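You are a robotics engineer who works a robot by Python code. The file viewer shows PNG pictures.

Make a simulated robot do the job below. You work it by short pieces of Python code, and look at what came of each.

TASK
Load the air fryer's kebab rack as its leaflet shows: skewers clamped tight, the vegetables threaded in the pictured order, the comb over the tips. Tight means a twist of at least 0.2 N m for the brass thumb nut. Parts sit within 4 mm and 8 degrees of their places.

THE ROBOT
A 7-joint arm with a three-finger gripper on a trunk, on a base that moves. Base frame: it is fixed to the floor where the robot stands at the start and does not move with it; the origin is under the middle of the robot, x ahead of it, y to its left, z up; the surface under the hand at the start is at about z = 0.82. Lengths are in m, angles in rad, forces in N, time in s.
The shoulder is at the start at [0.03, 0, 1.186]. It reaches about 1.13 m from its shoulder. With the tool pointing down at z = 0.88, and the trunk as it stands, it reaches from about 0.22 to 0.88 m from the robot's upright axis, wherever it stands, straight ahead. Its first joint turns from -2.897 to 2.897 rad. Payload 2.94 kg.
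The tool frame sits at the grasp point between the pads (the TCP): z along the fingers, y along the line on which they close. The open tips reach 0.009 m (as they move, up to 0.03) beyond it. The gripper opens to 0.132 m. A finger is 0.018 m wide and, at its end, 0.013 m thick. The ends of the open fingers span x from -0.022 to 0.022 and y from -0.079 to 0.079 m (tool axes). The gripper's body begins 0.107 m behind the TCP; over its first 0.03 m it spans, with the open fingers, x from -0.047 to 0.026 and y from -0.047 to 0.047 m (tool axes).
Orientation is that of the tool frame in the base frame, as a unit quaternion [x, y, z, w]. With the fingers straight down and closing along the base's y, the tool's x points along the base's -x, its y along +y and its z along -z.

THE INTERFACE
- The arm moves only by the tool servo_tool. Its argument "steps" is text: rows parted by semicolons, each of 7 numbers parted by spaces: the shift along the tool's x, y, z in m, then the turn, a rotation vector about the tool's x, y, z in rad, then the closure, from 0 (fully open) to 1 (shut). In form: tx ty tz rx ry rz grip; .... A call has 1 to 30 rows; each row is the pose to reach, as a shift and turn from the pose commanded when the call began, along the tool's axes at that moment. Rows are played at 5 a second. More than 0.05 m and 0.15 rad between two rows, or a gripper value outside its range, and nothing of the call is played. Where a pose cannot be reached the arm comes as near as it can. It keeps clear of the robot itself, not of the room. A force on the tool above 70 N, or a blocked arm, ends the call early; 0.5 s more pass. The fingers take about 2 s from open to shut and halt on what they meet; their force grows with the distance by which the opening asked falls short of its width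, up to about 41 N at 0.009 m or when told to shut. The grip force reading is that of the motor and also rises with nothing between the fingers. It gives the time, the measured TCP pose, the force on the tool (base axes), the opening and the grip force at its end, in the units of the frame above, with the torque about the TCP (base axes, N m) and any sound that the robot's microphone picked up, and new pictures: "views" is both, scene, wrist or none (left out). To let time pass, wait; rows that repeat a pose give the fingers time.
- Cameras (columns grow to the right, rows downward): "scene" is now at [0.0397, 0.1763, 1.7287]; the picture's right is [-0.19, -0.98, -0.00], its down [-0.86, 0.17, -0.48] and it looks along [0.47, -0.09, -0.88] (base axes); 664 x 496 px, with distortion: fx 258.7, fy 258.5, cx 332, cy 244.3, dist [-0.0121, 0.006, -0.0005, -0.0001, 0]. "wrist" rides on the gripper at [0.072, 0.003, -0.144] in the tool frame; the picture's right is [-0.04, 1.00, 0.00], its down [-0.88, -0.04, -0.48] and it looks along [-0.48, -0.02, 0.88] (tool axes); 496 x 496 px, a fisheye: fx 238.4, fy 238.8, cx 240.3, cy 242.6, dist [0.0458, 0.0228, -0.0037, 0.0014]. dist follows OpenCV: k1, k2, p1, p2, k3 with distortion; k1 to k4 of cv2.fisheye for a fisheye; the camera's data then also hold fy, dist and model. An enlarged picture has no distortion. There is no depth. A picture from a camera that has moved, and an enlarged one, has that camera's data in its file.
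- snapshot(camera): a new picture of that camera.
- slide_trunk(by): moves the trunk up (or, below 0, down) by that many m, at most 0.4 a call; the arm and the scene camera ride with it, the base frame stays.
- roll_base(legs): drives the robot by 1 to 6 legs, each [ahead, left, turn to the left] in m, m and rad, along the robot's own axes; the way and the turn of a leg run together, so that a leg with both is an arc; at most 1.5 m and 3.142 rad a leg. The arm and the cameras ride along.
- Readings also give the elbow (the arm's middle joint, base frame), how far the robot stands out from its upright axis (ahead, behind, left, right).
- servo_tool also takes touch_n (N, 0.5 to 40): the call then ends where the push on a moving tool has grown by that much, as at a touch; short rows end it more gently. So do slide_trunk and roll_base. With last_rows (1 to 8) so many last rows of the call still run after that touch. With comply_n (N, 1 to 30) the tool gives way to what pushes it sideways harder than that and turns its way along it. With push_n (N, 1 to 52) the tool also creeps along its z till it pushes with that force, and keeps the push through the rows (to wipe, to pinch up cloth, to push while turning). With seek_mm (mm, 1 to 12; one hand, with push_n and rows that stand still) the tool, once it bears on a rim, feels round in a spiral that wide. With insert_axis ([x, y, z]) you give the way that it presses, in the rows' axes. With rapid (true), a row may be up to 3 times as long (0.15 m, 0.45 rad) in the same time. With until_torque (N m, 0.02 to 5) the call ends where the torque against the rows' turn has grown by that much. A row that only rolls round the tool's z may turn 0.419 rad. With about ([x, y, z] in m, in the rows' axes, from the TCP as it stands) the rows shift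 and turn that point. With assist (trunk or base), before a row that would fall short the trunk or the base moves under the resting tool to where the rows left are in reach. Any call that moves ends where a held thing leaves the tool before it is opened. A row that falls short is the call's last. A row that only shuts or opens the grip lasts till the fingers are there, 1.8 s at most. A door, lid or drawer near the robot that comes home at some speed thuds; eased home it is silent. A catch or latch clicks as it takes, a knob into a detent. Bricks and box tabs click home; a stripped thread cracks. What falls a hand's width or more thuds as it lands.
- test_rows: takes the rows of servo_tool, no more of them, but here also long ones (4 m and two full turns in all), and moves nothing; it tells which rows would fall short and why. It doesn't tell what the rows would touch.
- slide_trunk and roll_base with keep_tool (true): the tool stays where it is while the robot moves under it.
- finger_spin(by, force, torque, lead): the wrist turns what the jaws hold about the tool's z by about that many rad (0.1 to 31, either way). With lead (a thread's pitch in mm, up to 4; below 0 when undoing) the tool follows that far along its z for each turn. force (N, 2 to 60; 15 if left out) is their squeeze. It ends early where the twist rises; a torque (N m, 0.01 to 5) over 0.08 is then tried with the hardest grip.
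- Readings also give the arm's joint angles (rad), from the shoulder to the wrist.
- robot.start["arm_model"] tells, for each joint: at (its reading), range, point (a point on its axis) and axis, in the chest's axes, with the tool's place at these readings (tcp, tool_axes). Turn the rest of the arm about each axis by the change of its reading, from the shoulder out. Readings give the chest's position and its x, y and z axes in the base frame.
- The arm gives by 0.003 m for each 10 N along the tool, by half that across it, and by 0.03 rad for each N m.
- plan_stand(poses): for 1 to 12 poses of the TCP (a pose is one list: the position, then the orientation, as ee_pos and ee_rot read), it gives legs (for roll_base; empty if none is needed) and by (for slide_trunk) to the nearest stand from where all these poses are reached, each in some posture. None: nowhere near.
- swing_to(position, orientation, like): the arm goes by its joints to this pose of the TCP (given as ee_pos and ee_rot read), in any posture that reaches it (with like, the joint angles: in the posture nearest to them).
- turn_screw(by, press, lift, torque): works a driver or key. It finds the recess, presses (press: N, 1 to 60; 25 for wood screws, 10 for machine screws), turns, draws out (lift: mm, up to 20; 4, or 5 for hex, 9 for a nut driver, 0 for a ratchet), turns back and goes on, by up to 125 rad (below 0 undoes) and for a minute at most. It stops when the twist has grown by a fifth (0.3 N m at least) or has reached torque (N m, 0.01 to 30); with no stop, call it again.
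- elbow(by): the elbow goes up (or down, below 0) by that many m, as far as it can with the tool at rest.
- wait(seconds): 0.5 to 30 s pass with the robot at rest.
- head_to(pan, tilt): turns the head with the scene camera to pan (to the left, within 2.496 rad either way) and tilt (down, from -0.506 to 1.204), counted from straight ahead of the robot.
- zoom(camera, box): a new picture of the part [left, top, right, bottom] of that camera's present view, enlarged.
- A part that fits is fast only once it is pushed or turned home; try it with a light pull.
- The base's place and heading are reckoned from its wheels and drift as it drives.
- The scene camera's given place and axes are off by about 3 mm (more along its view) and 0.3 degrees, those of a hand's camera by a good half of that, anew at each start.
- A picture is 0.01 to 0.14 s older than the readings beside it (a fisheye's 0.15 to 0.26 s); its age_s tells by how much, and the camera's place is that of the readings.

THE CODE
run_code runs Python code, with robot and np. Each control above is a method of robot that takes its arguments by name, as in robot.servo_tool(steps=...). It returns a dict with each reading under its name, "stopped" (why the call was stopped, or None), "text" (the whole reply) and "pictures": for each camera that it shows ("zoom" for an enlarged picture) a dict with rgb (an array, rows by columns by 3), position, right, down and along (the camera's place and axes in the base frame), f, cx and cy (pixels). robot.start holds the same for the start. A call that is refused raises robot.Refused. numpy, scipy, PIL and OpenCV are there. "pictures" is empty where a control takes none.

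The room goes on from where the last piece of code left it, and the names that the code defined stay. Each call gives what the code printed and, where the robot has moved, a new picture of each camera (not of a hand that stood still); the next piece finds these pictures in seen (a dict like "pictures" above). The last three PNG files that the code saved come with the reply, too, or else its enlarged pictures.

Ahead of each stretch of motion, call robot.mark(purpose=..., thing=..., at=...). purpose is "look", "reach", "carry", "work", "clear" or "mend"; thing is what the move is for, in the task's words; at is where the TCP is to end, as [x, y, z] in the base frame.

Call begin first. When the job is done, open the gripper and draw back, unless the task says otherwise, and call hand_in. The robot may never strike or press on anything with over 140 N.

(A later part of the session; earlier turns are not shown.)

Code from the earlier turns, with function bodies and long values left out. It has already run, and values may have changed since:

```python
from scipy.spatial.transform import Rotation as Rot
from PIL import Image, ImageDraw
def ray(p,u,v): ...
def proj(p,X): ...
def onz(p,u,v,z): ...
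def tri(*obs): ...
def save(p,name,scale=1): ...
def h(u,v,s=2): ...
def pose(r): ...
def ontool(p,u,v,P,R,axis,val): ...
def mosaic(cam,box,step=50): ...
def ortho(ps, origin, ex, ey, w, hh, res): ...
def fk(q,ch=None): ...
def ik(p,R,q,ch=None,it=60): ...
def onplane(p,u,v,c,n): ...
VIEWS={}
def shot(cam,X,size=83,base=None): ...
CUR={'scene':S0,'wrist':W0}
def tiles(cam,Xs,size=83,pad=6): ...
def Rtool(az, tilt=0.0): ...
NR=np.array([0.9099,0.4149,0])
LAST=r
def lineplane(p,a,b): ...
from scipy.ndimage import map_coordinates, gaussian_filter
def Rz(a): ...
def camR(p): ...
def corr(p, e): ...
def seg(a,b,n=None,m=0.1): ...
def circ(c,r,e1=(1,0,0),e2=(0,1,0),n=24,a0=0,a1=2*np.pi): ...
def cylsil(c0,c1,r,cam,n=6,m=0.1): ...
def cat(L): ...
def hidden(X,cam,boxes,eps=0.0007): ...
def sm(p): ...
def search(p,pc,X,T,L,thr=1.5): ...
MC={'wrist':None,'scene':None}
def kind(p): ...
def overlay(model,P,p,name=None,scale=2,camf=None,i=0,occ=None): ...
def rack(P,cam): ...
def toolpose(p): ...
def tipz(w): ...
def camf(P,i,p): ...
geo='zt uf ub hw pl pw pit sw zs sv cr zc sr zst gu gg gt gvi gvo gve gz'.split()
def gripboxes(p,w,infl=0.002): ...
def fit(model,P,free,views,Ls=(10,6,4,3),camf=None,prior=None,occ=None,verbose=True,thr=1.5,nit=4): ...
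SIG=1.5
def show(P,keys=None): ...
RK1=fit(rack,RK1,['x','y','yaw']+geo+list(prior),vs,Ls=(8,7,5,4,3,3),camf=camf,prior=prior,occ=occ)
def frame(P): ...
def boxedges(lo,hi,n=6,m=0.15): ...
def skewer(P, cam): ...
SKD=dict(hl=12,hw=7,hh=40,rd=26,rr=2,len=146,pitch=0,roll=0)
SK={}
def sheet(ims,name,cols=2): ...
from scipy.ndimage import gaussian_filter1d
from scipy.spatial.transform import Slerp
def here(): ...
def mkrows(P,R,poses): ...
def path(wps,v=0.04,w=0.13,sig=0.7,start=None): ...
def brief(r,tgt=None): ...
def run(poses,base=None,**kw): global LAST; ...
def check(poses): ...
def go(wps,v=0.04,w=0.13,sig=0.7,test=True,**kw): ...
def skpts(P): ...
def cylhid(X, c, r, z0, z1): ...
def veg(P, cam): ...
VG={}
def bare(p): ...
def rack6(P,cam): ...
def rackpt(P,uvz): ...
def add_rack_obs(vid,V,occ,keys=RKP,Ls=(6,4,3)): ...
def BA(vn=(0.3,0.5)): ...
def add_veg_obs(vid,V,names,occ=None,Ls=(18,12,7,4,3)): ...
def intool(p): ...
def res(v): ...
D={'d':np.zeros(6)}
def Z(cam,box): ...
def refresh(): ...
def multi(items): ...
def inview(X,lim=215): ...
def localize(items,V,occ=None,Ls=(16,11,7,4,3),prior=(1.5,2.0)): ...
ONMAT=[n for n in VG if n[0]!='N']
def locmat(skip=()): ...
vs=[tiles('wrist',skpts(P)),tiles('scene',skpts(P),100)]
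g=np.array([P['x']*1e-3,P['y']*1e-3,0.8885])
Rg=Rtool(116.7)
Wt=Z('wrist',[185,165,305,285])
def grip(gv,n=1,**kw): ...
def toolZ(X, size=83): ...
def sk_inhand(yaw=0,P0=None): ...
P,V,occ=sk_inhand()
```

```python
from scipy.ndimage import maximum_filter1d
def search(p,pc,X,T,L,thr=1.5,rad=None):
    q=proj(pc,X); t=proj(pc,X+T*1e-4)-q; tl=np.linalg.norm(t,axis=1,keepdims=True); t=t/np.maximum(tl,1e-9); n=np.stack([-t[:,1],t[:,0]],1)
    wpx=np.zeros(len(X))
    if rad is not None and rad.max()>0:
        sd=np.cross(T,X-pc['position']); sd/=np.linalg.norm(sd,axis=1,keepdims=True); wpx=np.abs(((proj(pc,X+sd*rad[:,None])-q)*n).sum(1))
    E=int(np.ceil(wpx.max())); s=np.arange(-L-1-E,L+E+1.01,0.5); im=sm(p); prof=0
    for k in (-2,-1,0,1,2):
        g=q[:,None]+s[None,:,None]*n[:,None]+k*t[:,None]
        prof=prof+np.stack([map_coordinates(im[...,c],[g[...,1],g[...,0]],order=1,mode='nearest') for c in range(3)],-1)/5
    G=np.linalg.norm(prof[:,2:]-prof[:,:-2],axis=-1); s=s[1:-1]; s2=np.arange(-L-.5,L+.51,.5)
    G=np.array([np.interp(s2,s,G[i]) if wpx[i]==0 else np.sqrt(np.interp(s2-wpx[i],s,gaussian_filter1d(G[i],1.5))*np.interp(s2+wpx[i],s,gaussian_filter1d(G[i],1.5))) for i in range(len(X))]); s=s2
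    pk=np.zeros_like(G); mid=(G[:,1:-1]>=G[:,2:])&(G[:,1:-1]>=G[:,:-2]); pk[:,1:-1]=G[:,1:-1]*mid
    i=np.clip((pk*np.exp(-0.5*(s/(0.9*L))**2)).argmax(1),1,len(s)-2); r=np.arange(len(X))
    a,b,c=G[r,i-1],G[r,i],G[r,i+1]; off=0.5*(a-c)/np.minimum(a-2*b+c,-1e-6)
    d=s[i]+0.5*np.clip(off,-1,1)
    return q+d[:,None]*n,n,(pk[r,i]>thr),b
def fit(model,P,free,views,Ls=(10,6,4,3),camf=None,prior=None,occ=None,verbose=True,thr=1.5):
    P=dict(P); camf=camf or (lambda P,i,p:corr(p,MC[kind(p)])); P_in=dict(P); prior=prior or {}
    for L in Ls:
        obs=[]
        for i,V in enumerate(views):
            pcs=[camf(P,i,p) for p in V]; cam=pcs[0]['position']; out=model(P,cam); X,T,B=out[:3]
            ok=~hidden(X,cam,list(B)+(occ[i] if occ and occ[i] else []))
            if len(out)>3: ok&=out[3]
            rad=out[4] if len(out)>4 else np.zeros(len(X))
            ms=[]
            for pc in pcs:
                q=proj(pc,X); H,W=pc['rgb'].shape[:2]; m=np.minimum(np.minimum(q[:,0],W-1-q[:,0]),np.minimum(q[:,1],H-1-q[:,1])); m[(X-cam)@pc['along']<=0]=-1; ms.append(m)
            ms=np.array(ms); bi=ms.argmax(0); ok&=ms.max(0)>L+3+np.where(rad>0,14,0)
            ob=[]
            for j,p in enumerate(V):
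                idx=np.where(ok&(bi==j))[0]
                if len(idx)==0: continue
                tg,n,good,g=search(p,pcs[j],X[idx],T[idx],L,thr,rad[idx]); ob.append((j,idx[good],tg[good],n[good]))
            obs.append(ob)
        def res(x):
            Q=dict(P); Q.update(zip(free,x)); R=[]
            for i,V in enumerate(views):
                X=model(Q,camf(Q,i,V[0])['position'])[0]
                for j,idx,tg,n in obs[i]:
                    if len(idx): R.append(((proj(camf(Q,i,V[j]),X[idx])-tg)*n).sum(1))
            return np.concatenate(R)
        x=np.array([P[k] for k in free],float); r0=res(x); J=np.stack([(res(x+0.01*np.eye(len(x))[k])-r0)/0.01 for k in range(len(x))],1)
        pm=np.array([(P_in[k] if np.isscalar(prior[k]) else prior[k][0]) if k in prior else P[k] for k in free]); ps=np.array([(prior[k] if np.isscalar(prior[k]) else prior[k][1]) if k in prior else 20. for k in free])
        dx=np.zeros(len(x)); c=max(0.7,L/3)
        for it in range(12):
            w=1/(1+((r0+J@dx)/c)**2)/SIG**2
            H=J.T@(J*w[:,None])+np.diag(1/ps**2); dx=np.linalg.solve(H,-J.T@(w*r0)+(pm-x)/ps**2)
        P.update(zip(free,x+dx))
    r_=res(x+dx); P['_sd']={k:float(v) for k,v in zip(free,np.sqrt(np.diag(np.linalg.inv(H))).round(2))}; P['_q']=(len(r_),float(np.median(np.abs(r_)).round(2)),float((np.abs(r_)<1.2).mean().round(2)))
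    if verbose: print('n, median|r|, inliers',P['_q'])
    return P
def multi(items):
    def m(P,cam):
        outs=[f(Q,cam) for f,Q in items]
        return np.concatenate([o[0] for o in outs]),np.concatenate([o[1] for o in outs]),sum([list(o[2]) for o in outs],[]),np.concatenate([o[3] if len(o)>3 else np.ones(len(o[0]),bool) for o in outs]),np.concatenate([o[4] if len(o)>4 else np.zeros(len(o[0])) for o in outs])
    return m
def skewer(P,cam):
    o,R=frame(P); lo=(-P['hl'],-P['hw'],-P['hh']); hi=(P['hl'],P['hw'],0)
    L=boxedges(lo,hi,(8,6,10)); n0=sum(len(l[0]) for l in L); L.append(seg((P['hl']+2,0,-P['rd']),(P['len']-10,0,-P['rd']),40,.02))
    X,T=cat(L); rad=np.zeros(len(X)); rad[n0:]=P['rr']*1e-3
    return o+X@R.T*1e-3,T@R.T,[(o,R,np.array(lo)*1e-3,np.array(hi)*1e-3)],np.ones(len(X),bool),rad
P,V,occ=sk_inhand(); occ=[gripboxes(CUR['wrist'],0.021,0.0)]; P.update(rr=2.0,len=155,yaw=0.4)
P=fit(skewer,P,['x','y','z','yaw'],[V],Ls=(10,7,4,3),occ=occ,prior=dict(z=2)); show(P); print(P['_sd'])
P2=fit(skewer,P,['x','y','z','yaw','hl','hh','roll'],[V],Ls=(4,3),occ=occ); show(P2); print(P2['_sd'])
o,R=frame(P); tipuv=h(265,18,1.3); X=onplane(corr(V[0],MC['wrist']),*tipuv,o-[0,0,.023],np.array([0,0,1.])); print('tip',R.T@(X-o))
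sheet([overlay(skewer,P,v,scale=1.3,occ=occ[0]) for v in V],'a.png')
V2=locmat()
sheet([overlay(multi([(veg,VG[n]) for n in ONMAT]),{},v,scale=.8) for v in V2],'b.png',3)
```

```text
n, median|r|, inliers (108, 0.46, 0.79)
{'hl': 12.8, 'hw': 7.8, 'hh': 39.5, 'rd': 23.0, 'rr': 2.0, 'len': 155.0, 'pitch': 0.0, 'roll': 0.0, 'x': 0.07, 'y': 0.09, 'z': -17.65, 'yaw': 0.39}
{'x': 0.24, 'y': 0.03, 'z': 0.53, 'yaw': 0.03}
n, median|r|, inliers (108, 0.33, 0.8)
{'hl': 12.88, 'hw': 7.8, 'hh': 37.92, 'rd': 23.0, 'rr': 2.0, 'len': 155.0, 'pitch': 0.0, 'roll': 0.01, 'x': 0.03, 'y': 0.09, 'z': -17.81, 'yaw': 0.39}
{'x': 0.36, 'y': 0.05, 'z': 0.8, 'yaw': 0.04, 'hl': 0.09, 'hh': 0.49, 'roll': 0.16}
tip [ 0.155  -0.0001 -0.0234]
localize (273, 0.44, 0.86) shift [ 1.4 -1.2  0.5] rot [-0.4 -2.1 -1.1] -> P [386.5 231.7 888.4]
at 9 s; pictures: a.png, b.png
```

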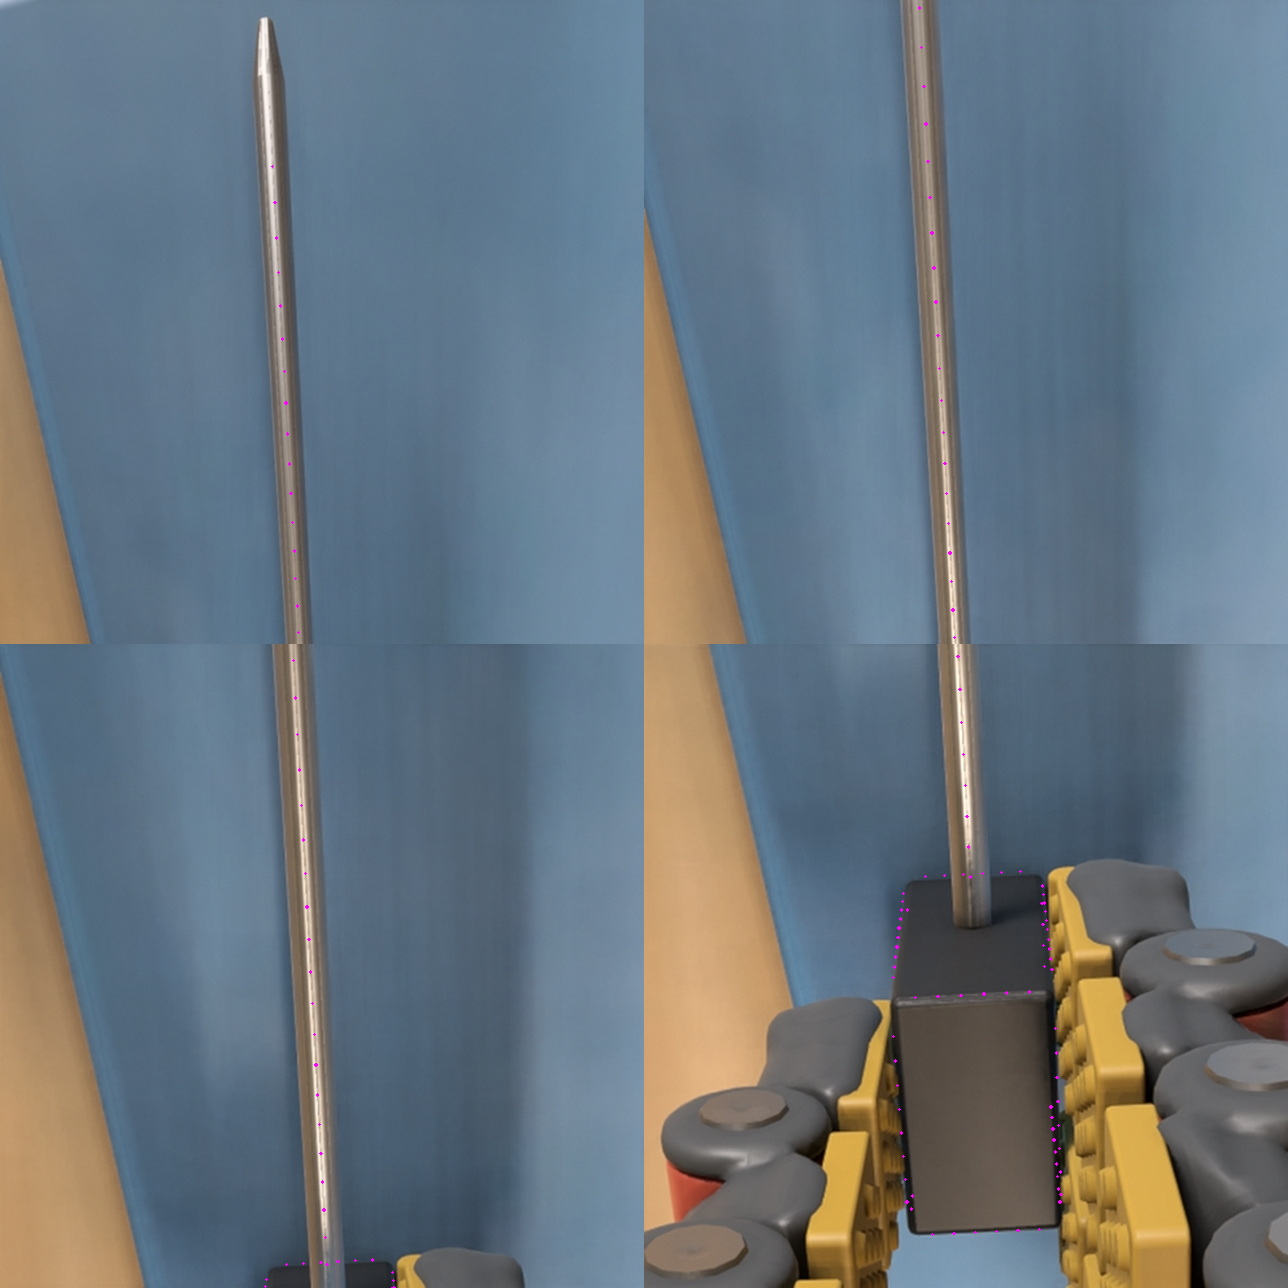

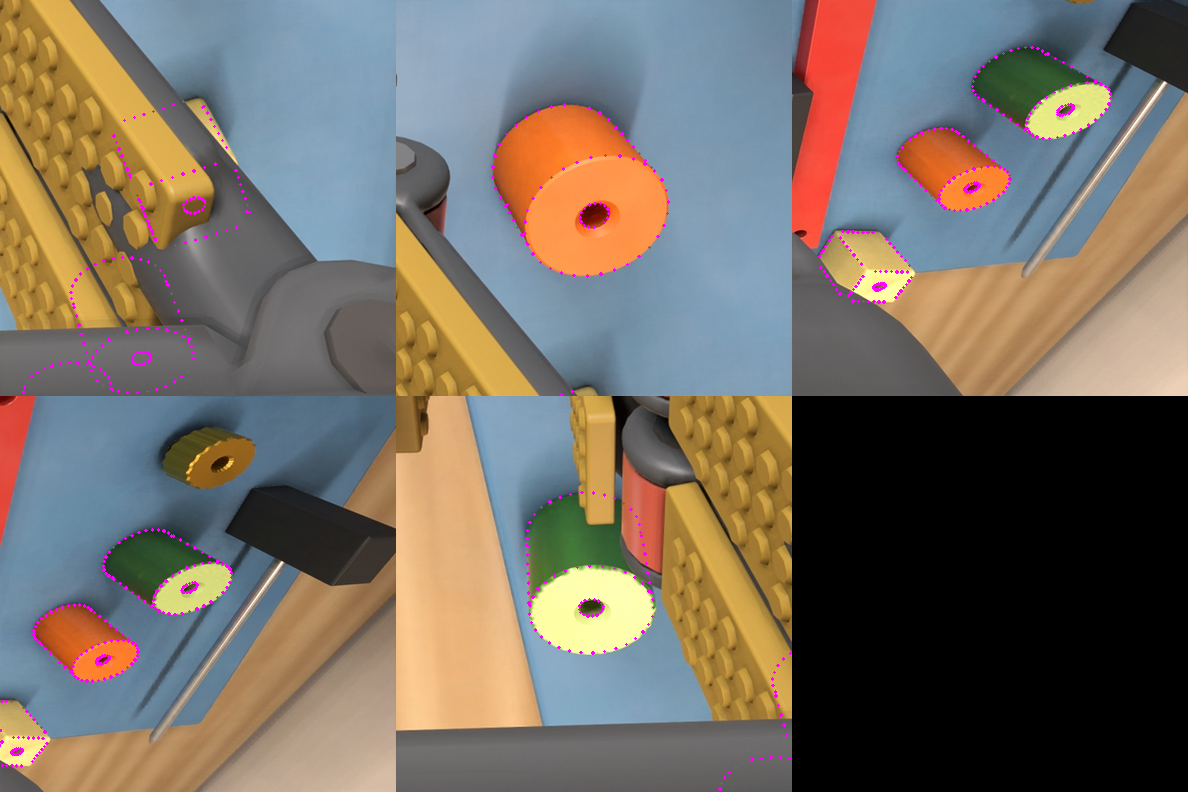

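```python
INH=dict(P)
def RKW(u,v,z,K=None):
    K=K or RK1
    return (np.array([K['x'],K['y'],K['zt']])+Rz(np.radians(K['yaw']))@np.array([u,v,z],float))*1e-3
def tool_for(Pin,o,Rw):
    # tool pose that puts the in-hand object frame at (o,Rw)
    Q={k:v for k,v in Pin.items() if k!='_T'}; oo,RR=frame(Q); F=np.diag([1,-1,-1.]); Rt=Rw@(F@RR).T
    return o-Rt@(F@oo),Rt
Ph,Rh=here()
ph,Rt=tool_for(INH,RKW(0,62,39.5+10),Rz(np.radians(RK1['yaw']+180)))
print(ph)
robot.mark(purpose='carry',thing='skewer',at=list(ph-[0,0,0.036]))
r=go([(Ph+[0,0,0.06],Rh,1.0,0.03),(ph+[-0.03,0.06,0.04],Rtool(195)),(ph+[0,0,0.028],Rt),(ph,Rt,1.0,0.02)],sig=0.6)
RKC=[RKW(*c) for c in [(-150,112,-34),(-150,-112,-34),(28,116,0),(28,-116,0),(0,98,26),(0,-98,26)]]
def locrack(extra=(),occ=None,size=100):
    V=tiles('wrist',RKC,size); return localize([(rack6,RK1)]+list(extra),V,occ=occ,Ls=(12,9,6,4,3))
def skocc(P):
    Ph,Rh=here(); Q=dict(P); Q['_T']=(Ph,Rh@np.diag([1,-1,-1.])); o,R=frame(Q)
    return [(o,R,(-.0145,-.0095,-.041),(.0145,.0095,.001)),(o,R,(0,-.0035,-.0265),(.157,.0035,-.0195))]
V=locrack(occ=skocc(INH))
Wz=shot('wrist',RKW(-10,40,0),150); overlay(rack6,RK1,Wz,'a.png',occ=skocc(INH)+gripboxes(CUR['wrist'],.016))
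```

```text
[ 0.5926 -0.1796  0.9554]
18 rows: every row is in reach
t 13.9 stop=None | P [ 593.  -181.3  954.1] F [-0.4, 0.7, -0.2] T [0.02, -0.04, 0.0] w 0.0163 gf 40.7 | q [ 0.32  0.25  0.35  1.54  0.01  1.   -0.73] elbow [ 0.24 -0.07  1.41] trunk -0.1 | err mm [ 0.4 -1.7 -1.3] mrad [ 1.1 -0.7  0.6]
   > joints allow a turn about the tool's z of: [3.665, -2.269]
localize (302, 0.66, 0.73) shift [ 0.  -0.4  0.8] rot [ 0.9 -1.3  1. ] -> P [ 593.1 -181.8  954.9]
at 14 s; pictures: scene, wrist, a.png
```

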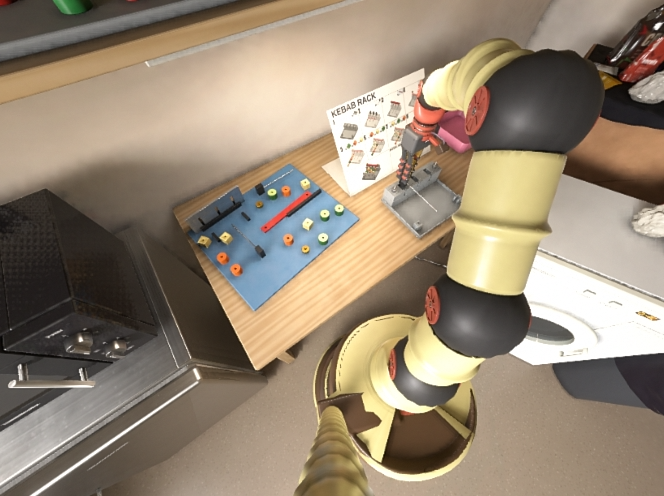

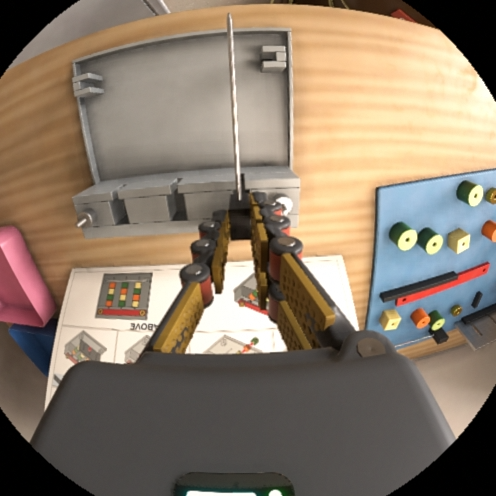

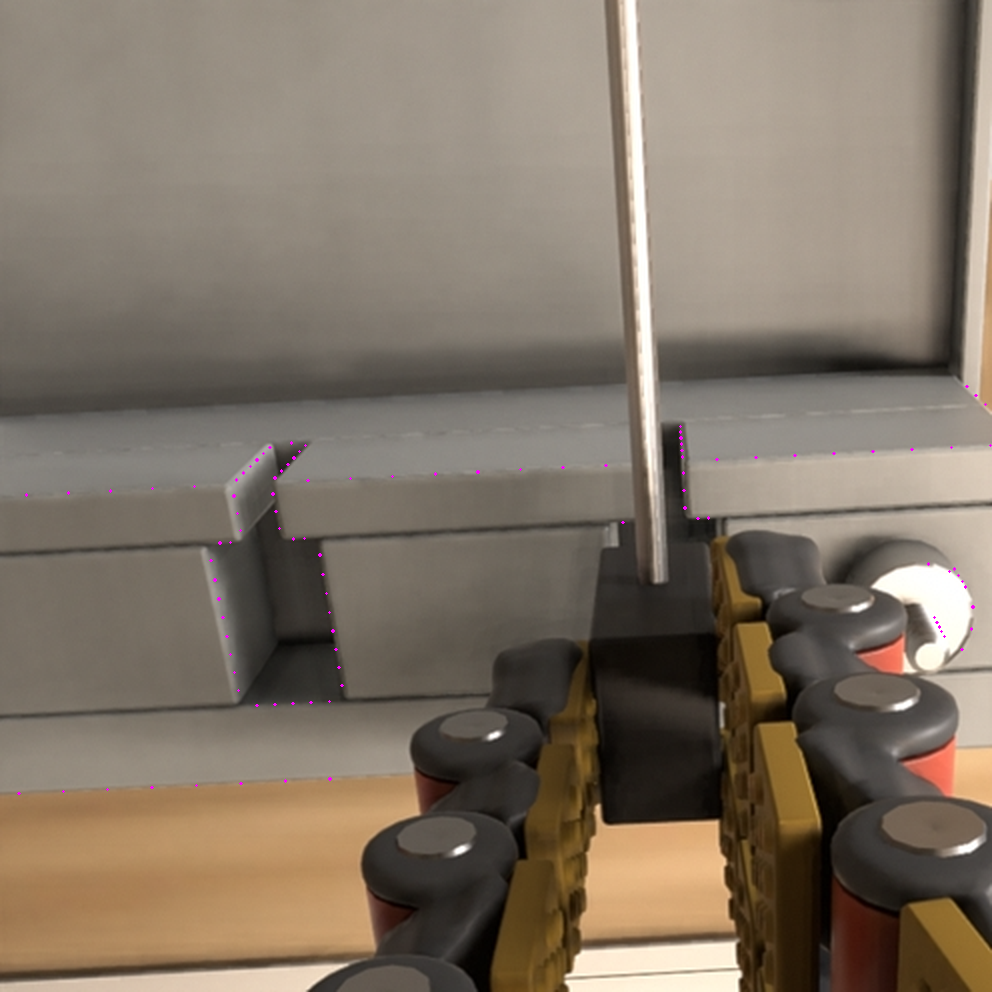

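```python
VIEWS['w3']=V; OCC3=skocc(INH)+gripboxes(CUR['wrist'],.016)
# refine rack shape with all views, each with its own small pose error
vsx=['w0','w1','w3','s0','s1']; K=dict(RK1)
for i in range(len(vsx)):
    for k in range(6): K['v%d_%d'%(i,k)]=0.
def cfv(P,i,p): return corr(corr(p,[P['v%d_%d'%(i,k)] for k in range(6)]),MC[kind(p)])
pr={'v%d_%d'%(i,k):(0,(1.0,1.5)[k//3]*(0.3 if vsx[i][0]=='s' else 1)) for i in range(len(vsx)) for k in range(6)}
g0=gripboxes(VIEWS['w0'][0],.132); g1=gripboxes(VIEWS['w1'][0],.132)
K=fit(rack6,K,['x','y','yaw']+[g for g in geo if g!='sr']+list(pr),[VIEWS[v] for v in vsx],Ls=(4,3,3),camf=cfv,prior=pr,occ=[g0,g1,OCC3,g0,g1])
show(K,['x','y','yaw']+geo); print({k:round(K[k]-K['zt'],2) for k in ('zs','zc','zst','gz')})
for i,v in enumerate(vsx): print(v,[round(K['v%d_%d'%(i,k)],2) for k in range(6)])
P,Vs,oc=sk_inhand(P0=INH); oc=[gripboxes(CUR['wrist'],0.021,0.0)]
P=fit(skewer,P,['x','y','z','yaw'],[Vs],Ls=(5,4,3),occ=oc,prior=dict(z=.5)); show(P)
a=shot('wrist',RKW(-10,62,0),62); b=shot('wrist',RKW(-5,0,0),62); c=shot('wrist',RKW(0,-80,0),62); d_=shot('wrist',RKW(-136,98,-34),62)
sheet([overlay(multi([(rack6,RK1),(skewer,P)]),{},v,scale=1.4) for v in (a,b,c,d_)],'a.png')
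```

```text
n, median|r|, inliers (1590, 0.45, 0.79)
{'x': 617.5, 'y': -236.41, 'yaw': 23.81, 'zt': 888.0, 'uf': -21.91, 'ub': 27.41, 'hw': 115.51, 'pl': 13.53, 'pw': 8.47, 'pit': 61.86, 'sw': 2.86, 'zs': 860.23, 'sv': 97.65, 'cr': 8.9, 'zc': 900.47, 'sr': 2.8, 'zst': 914.11, 'gu': -136.32, 'gg': 4.8, 'gt': 5.46, 'gvi': 88.07, 'gvo': 109.57, 'gve': 100.59, 'gz': 854.19}
{'zs': np.float64(-27.77), 'zc': np.float64(12.47), 'zst': np.float64(26.11), 'gz': np.float64(-33.81)}
w0 [np.float64(-0.04), np.float64(1.11), np.float64(-0.61), np.float64(-0.4), np.float64(0.56), np.float64(-0.76)]
w1 [np.float64(-0.13), np.float64(0.43), np.float64(-0.06), np.float64(0.1), np.float64(-0.42), np.float64(1.48)]
w3 [np.float64(-0.07), np.float64(-0.12), np.float64(0.25), np.float64(0.38), np.float64(0.51), np.float64(-0.14)]
s0 [np.float64(0.04), np.float64(0.05), np.float64(0.06), np.float64(-0.19), np.float64(0.07), np.float64(0.03)]
s1 [np.float64(-0.05), np.float64(0.08), np.float64(-0.03), np.float64(-0.2), np.float64(-0.02), np.float64(0.0)]
n, median|r|, inliers (108, 0.73, 0.77)
{'hl': 12.8, 'hw': 7.8, 'hh': 39.5, 'rd': 23.0, 'rr': 2.0, 'len': 155.0, 'pitch': 0.0, 'roll': 0.0, 'x': -0.06, 'y': -0.01, 'z': -17.79, 'yaw': 0.42}
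at 14 s; pictures: a.png
```

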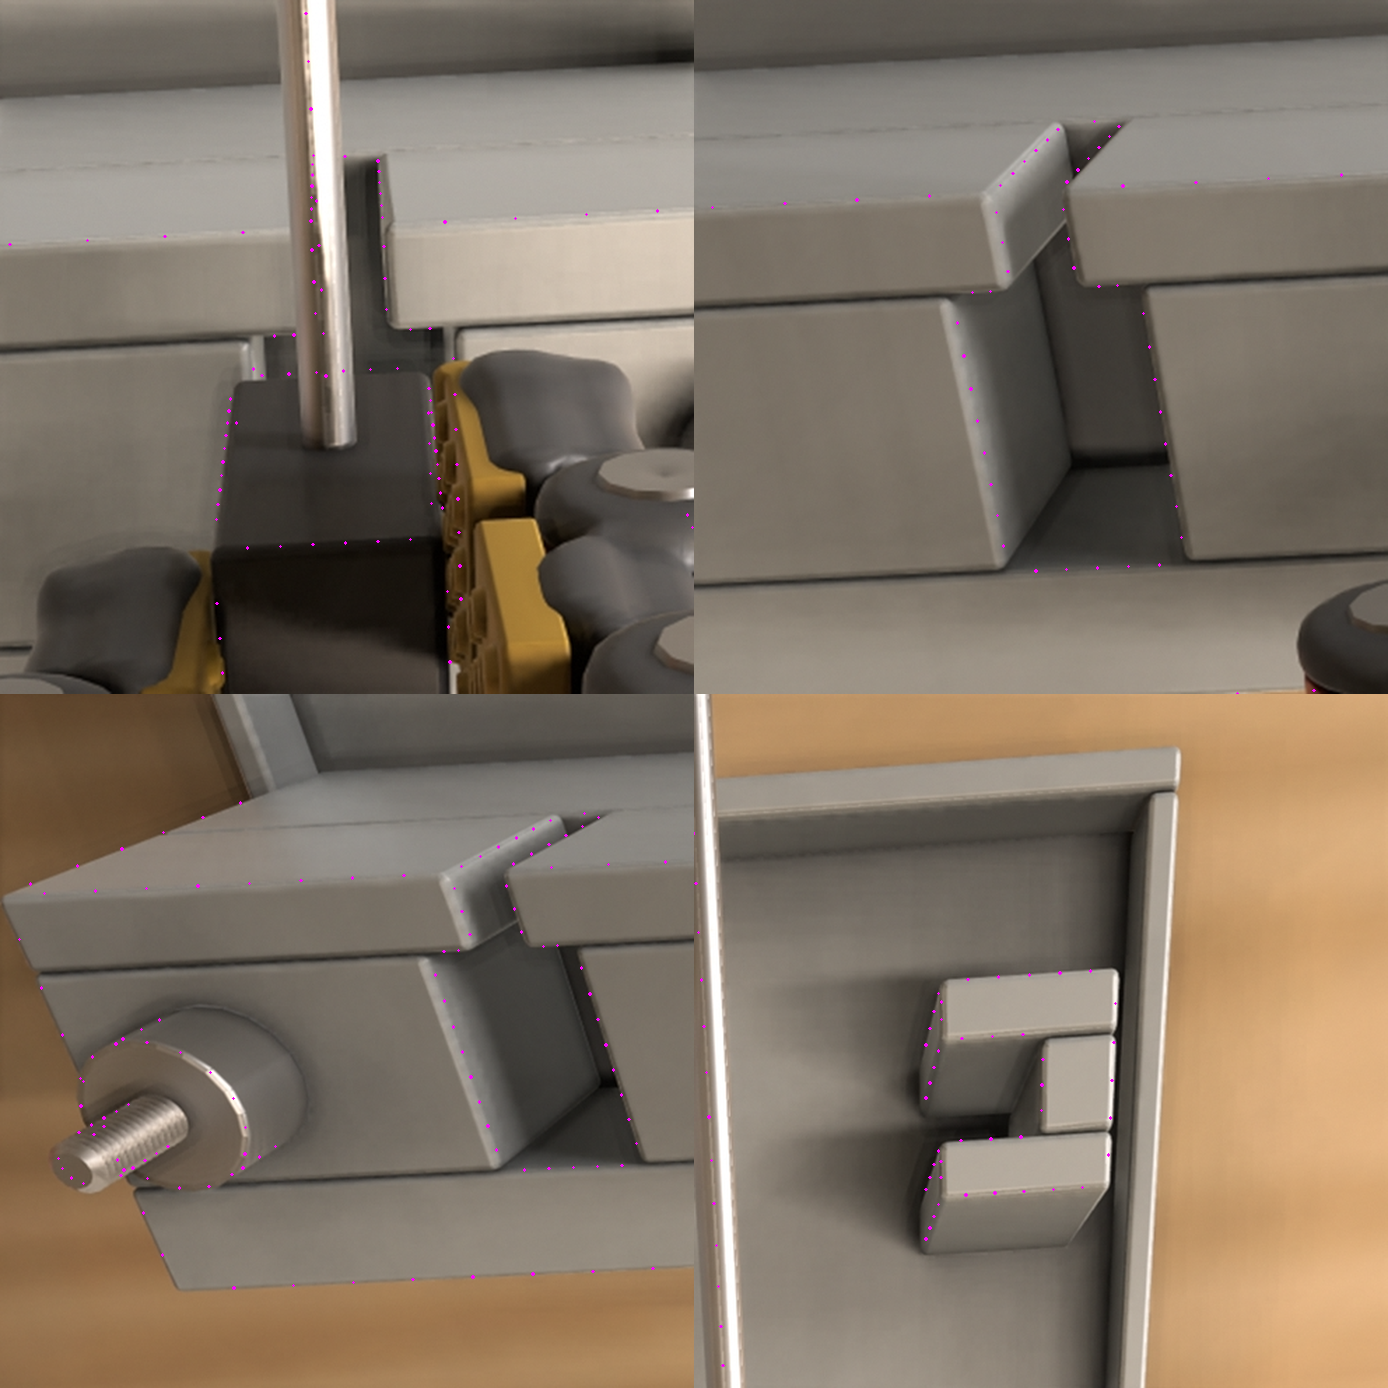

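```python
for k in geo:
    if k!='sr': RK1[k]=K[k]+(RK1['zt']-K['zt'] if k in('zs','zc','zst','gz') else 0) if k!='zt' else RK1[k]
INH=dict(P); INH.update(x=0.0,y=0.04,z=-17.75,yaw=0.4)
def line(keys,step=0.004,start=None):
    # straight short rows through keys [(p,R,g)]
    P,R=start or here(); out=[]
    for p,Rr,g in keys:
        n=max(1,int(np.ceil(max(np.linalg.norm(p-P)/step,np.linalg.norm(Rot.from_matrix(R.T@Rr).as_rotvec())/0.05)-1e-6))); sl=Slerp([0,1],Rot.from_matrix([R,Rr]))
        out+=[(P+(p-P)*(i+1)/n,sl((i+1)/n).as_matrix(),g) for i in range(n)]; P,R=p,Rr
    return out
Rw=Rz(np.radians(RK1['yaw']+180))
p1,Rt=tool_for(INH,RKW(0,RK1['pit'],40+4),Rw); p2,_=tool_for(INH,RKW(0,RK1['pit'],12-1),Rw)
print((p1-here()[0])*1e3,p2)
r=run(line([(p1,Rt,1.0)],0.003)+line([(p2,Rt,1.0)],0.004,start=(p1,Rt)),touch_n=6)
a=shot('wrist',RKW(-10,62,0),83); b=shot('scene',RKW(0,62,0),40); sheet([Image.fromarray(a['rgb']),Image.fromarray(b['rgb'])],'a.png')
```

```text
[-0.4142  1.9714 -4.8491] [ 0.5927 -0.1798  0.917 ]
t 15.6 stop=stopped in row 6: the force on the tool changed by as much as was asked; the commanded pose now lies on the row's line, as far along as the tool got | P [ 592.7 -177.9  942.9] F [0.0, -0.4, 0.3] T [0.0, -0.01, 0.0] w 0.0163 gf 41.2 | q [ 0.31  0.25  0.36  1.55  0.    0.97 -0.72] elbow [ 0.24 -0.07  1.41] trunk -0.102 | err mm [ 0.1  1.9 25.9] mrad [-0.9 -4.4  2.5]
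   > joints allow a turn about the tool's z of: [3.665, -2.269]
   > stopped in row 6: the force on the tool changed by as much as was asked; the commanded pose now lies on the row's line, as far along as the tool got
at 16 s; pictures: scene, wrist, a.png
```

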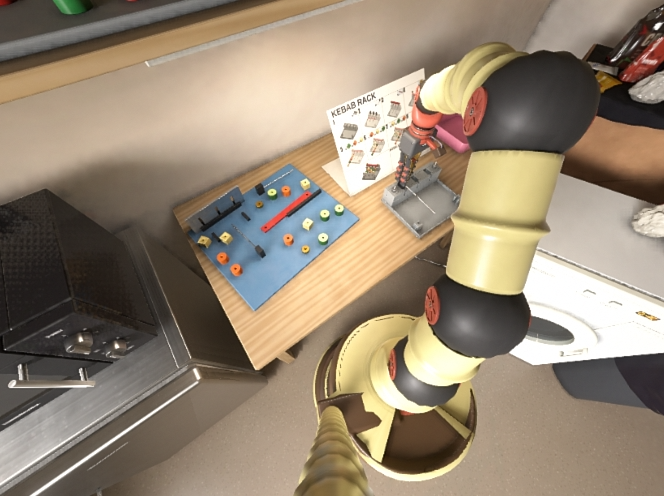

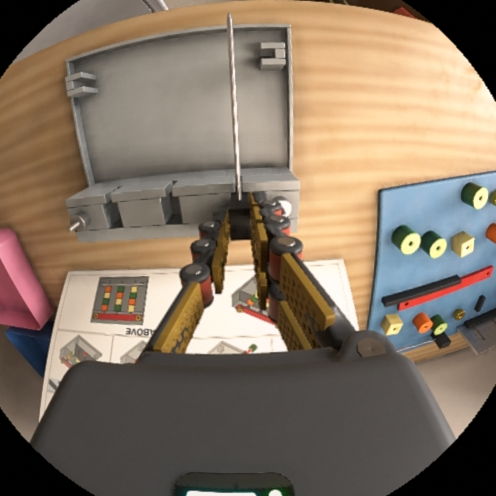

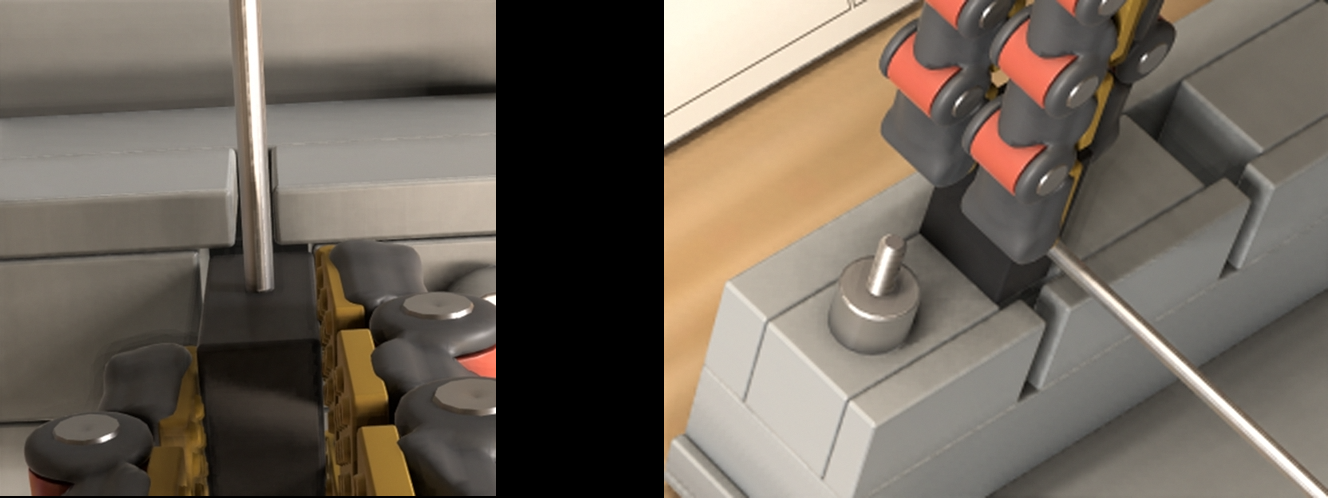

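```python
V=locrack(occ=skocc(INH))
P,Vs,oc=sk_inhand(P0=INH); oc=[gripboxes(CUR['wrist'],0.021,0.0)]
P=fit(skewer,P,['x','y','z','yaw'],[Vs],Ls=(5,4,3),occ=oc,prior=dict(z=.5)); show(P)
def inrack(X): return Rz(np.radians(RK1['yaw'])).T@(np.array(X)*1e3-[RK1['x'],RK1['y'],RK1['zt']])
o,R=frame(P); print('bottom',inrack(o-R[:,2]*0.040),'axes',Rot.from_matrix(Rw.T@R).as_rotvec()*1e3)
a=shot('wrist',RKW(-14,62,0),45); b=shot('scene',RKW(0,62,0),25)
overlay(multi([(rack6,RK1),(skewer,P)]),{},a,'a.png'); overlay(multi([(rack6,RK1),(skewer,P)]),{},b,'b.png',scale=1.6)
```

```text
localize (306, 0.64, 0.73) shift [-0.2 -1.2  2. ] rot [-0.7  2.8 -0.3] -> P [ 592.5 -179.1  944.9]
n, median|r|, inliers (107, 0.67, 0.77)
{'hl': 12.8, 'hw': 7.8, 'hh': 39.5, 'rd': 23.0, 'rr': 2.0, 'len': 155.0, 'pitch': 0.0, 'roll': 0.0, 'x': 0.05, 'y': 0.03, 'z': -17.62, 'yaw': 0.39}
bottom [ 0.1614 62.4766 -0.9787] axes [2.1215 0.8666 2.1992]
at 16 s; pictures: a.png, b.png
```

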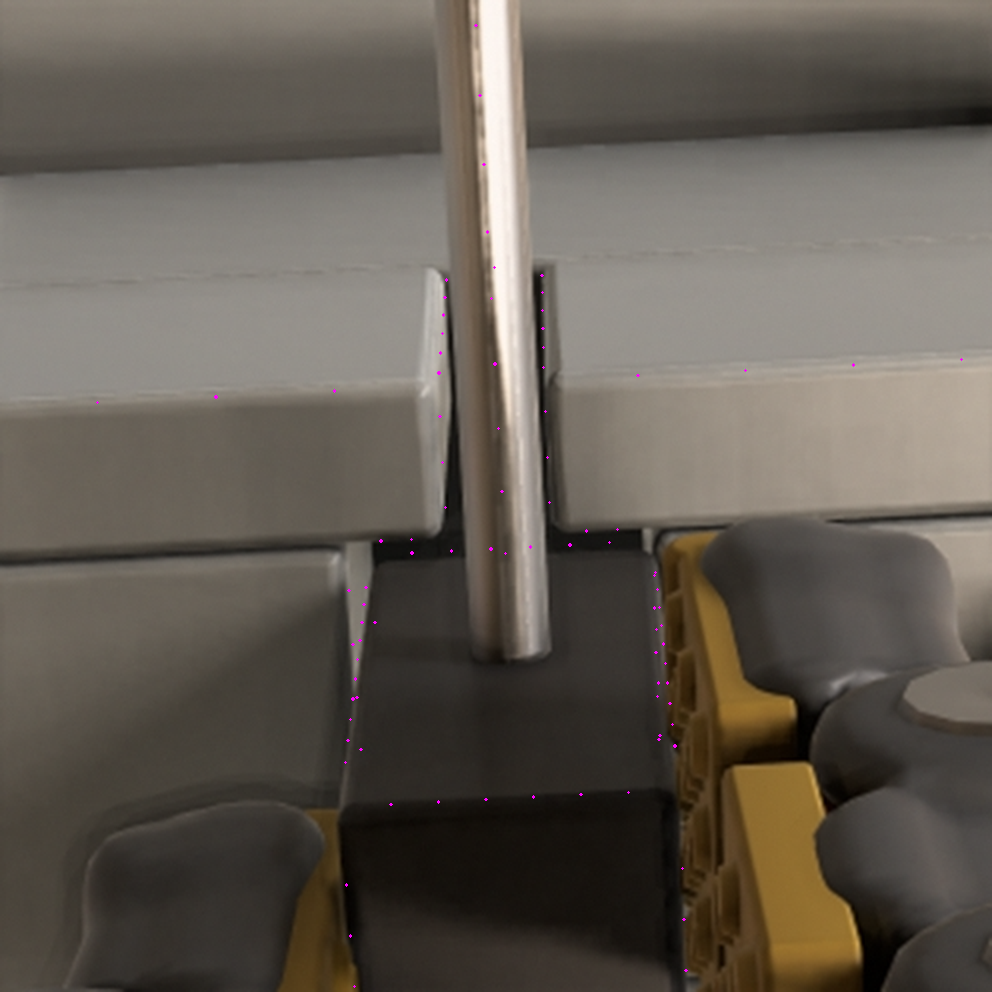

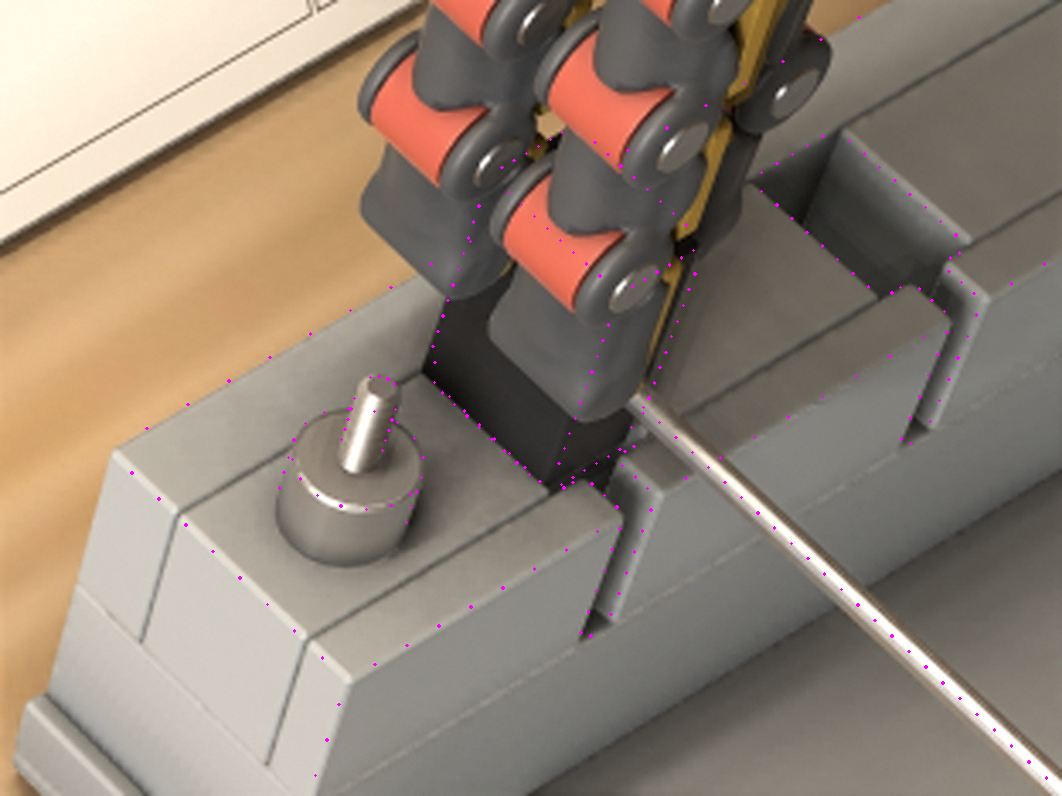

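```python
Ph,Rh=here(); UV=Rz(np.radians(RK1['yaw']))
p1=Ph+UV@np.array([-0.35,-0.6,0.4])*1e-3; p2=p1+[0,0,-0.0285]
r=run([(p1,Rh,1.0)]+line([(p2,Rh,1.0)],0.004,start=(p1,Rh)),touch_n=6)
a=shot('wrist',RKW(-10,62,0),83); b=shot('scene',RKW(0,62,0),40); sheet([Image.fromarray(a['rgb']),Image.fromarray(b['rgb'])],'a.png')
```

```text
t 18.3 stop=stopped in row 9: the force on the tool changed by as much as was asked; the commanded pose now lies on the row's line, as far along as the tool got | P [ 592.6 -178.7  918. ] F [-0.1, -2.7, -1.0] T [-0.08, 0.05, -0.01] w 0.0163 gf 41.0 | q [ 0.31  0.27  0.39  1.56 -0.01  0.92 -0.71] elbow [ 0.25 -0.07  1.41] trunk -0.102 | err mm [0.1 1.1 1.2] mrad [-7.  -1.7  1.3]
   > joints allow a turn about the tool's z of: [3.665, -2.269]
   > stopped in row 9: the force on the tool changed by as much as was asked; the commanded pose now lies on the row's line, as far along as the tool got
at 18 s; pictures: scene, wrist, a.png
```

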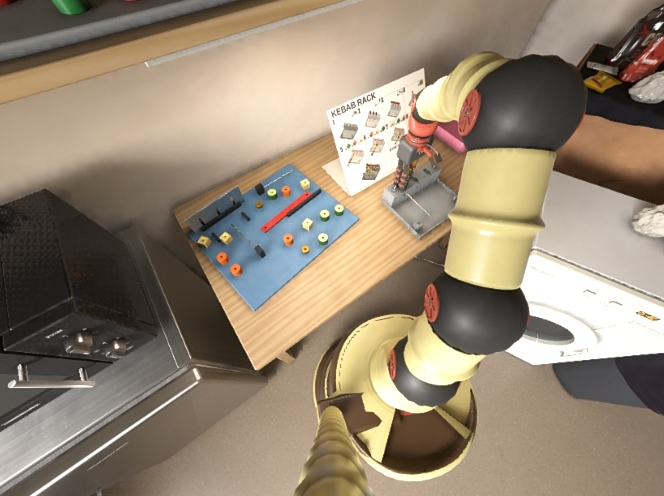

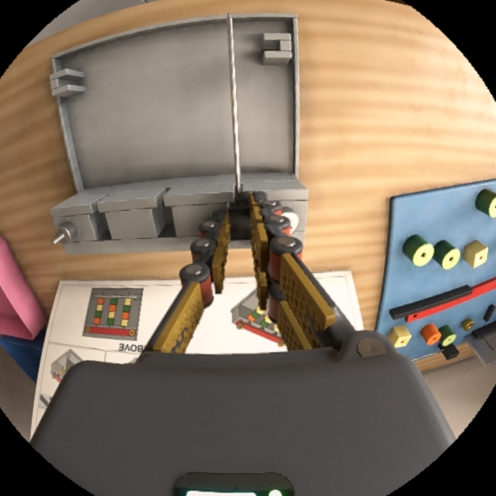

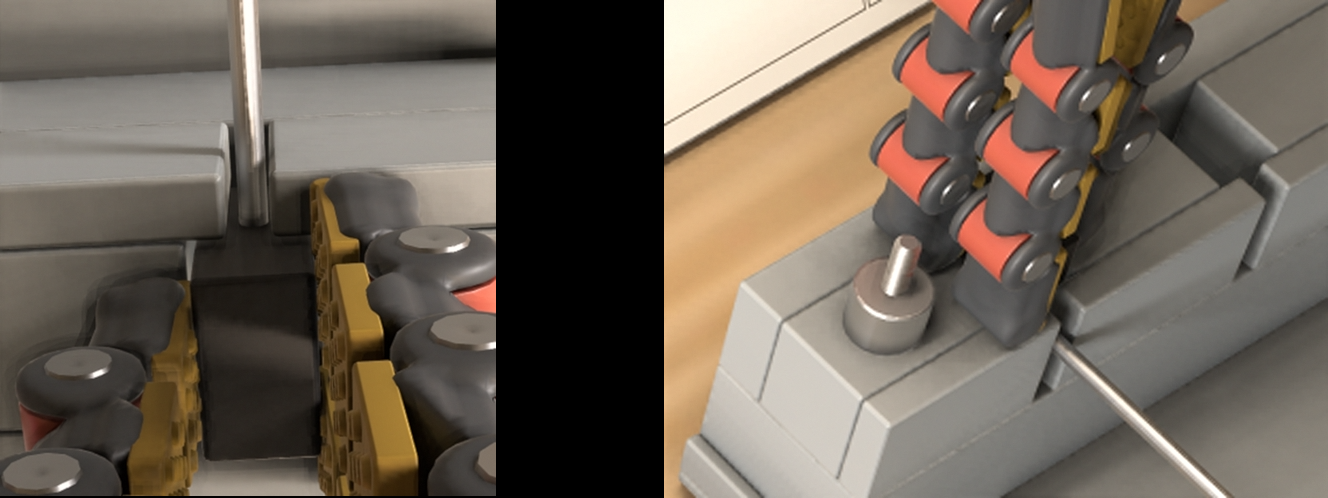

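```python
V=locrack(occ=skocc(INH))
def W2G(w): return 1-w/0.1318
Ph,Rh=here(); 
robot.mark(purpose='clear',thing='skewer',at=list(Ph+[0,0,0.05]))
base=(Ph,Rh); r=run([(Ph,Rh,W2G(0.024))])
P=SK['C']; P.update(hl=12.8,hw=7.8,hh=39.5,rd=23,rr=2,len=155)
vs=[tiles('scene',skpts(P),100)]; P['z']=870.5; P=fit(skewer,P,['x','y','yaw'],vs,Ls=(8,5,3)); show(P); SK['C']=P
def shelfgap(poses):
    q=np.array(LAST['joint angles']); ch=np.array(LAST['chest position']); best=9
    for p,R,g in poses:
        q,e=ik(p,R,q,ch,15); J=fk(q,ch)[2]
        for a,b,rad in ((J[2],J[3],.1),(J[3],J[4],.09),(J[4],J[5],.07),(J[5],J[6],.06)):
            for t in np.linspace(0,1,6):
                X=a+t*(b-a); best=min(best,np.hypot(max(0,0.48-X@NR),max(0,1.42-X[2],X[2]-1.47))-rad)
    return round(best,3),q.round(2)
tgt=np.array([P['x']*1e-3,P['y']*1e-3,0.918]); Rg=Rtool(P['yaw'])
CUR['wrist']=dict(CUR['wrist']); 
wps=[(Ph+[0,0,0.045],Rh,W2G(0.024),0.025),(np.array([0.60,0.0,0.96]),Rtool(245),0.72),(tgt+[-0.01,-0.03,0.015],Rg,0.72),(tgt,Rg,0.72,0.025)]
ps=path(wps,start=base,sig=0.6); print(shelfgap(ps)); 
```

```text
localize (309, 0.59, 0.73) shift [-0.3 -0.4  0.8] rot [ 0.5  0.4 -0.8] -> P [ 592.2 -179.1  918.8]
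t 19.1 stop=None | P [ 592.8 -176.1  918.3] F [0.4, -0.3, 2.2] T [-0.04, 0.07, -0.02] w 0.0236 gf 0.0 | q [ 0.31  0.27  0.39  1.56  0.    0.92 -0.72] elbow [ 0.25 -0.07  1.4 ] trunk -0.102 | err mm [ 0.5  3.  -0.4] mrad [ 8.6 -0.3 -0.7]
   > mean force: [0.12, -2.31, 1.29]
   > joints allow a turn about the tool's z of: [3.665, -2.269]
n, median|r|, inliers (113, 0.32, 0.9)
{'hl': 12.8, 'hw': 7.8, 'hh': 39.5, 'rd': 23.0, 'rr': 2.0, 'len': 155.0, 'pitch': 0.0, 'roll': 0.0, 'x': 706.91, 'y': 312.24, 'z': 870.5, 'yaw': -60.59}
(np.float64(-0.007), array([-0.43,  0.7 ,  0.22,  1.06, -0.  ,  1.16, -1.65]))
at 19 s; pictures: scene, wrist, 214_zoom.png, 215_zoom.png, 219_zoom.png
```

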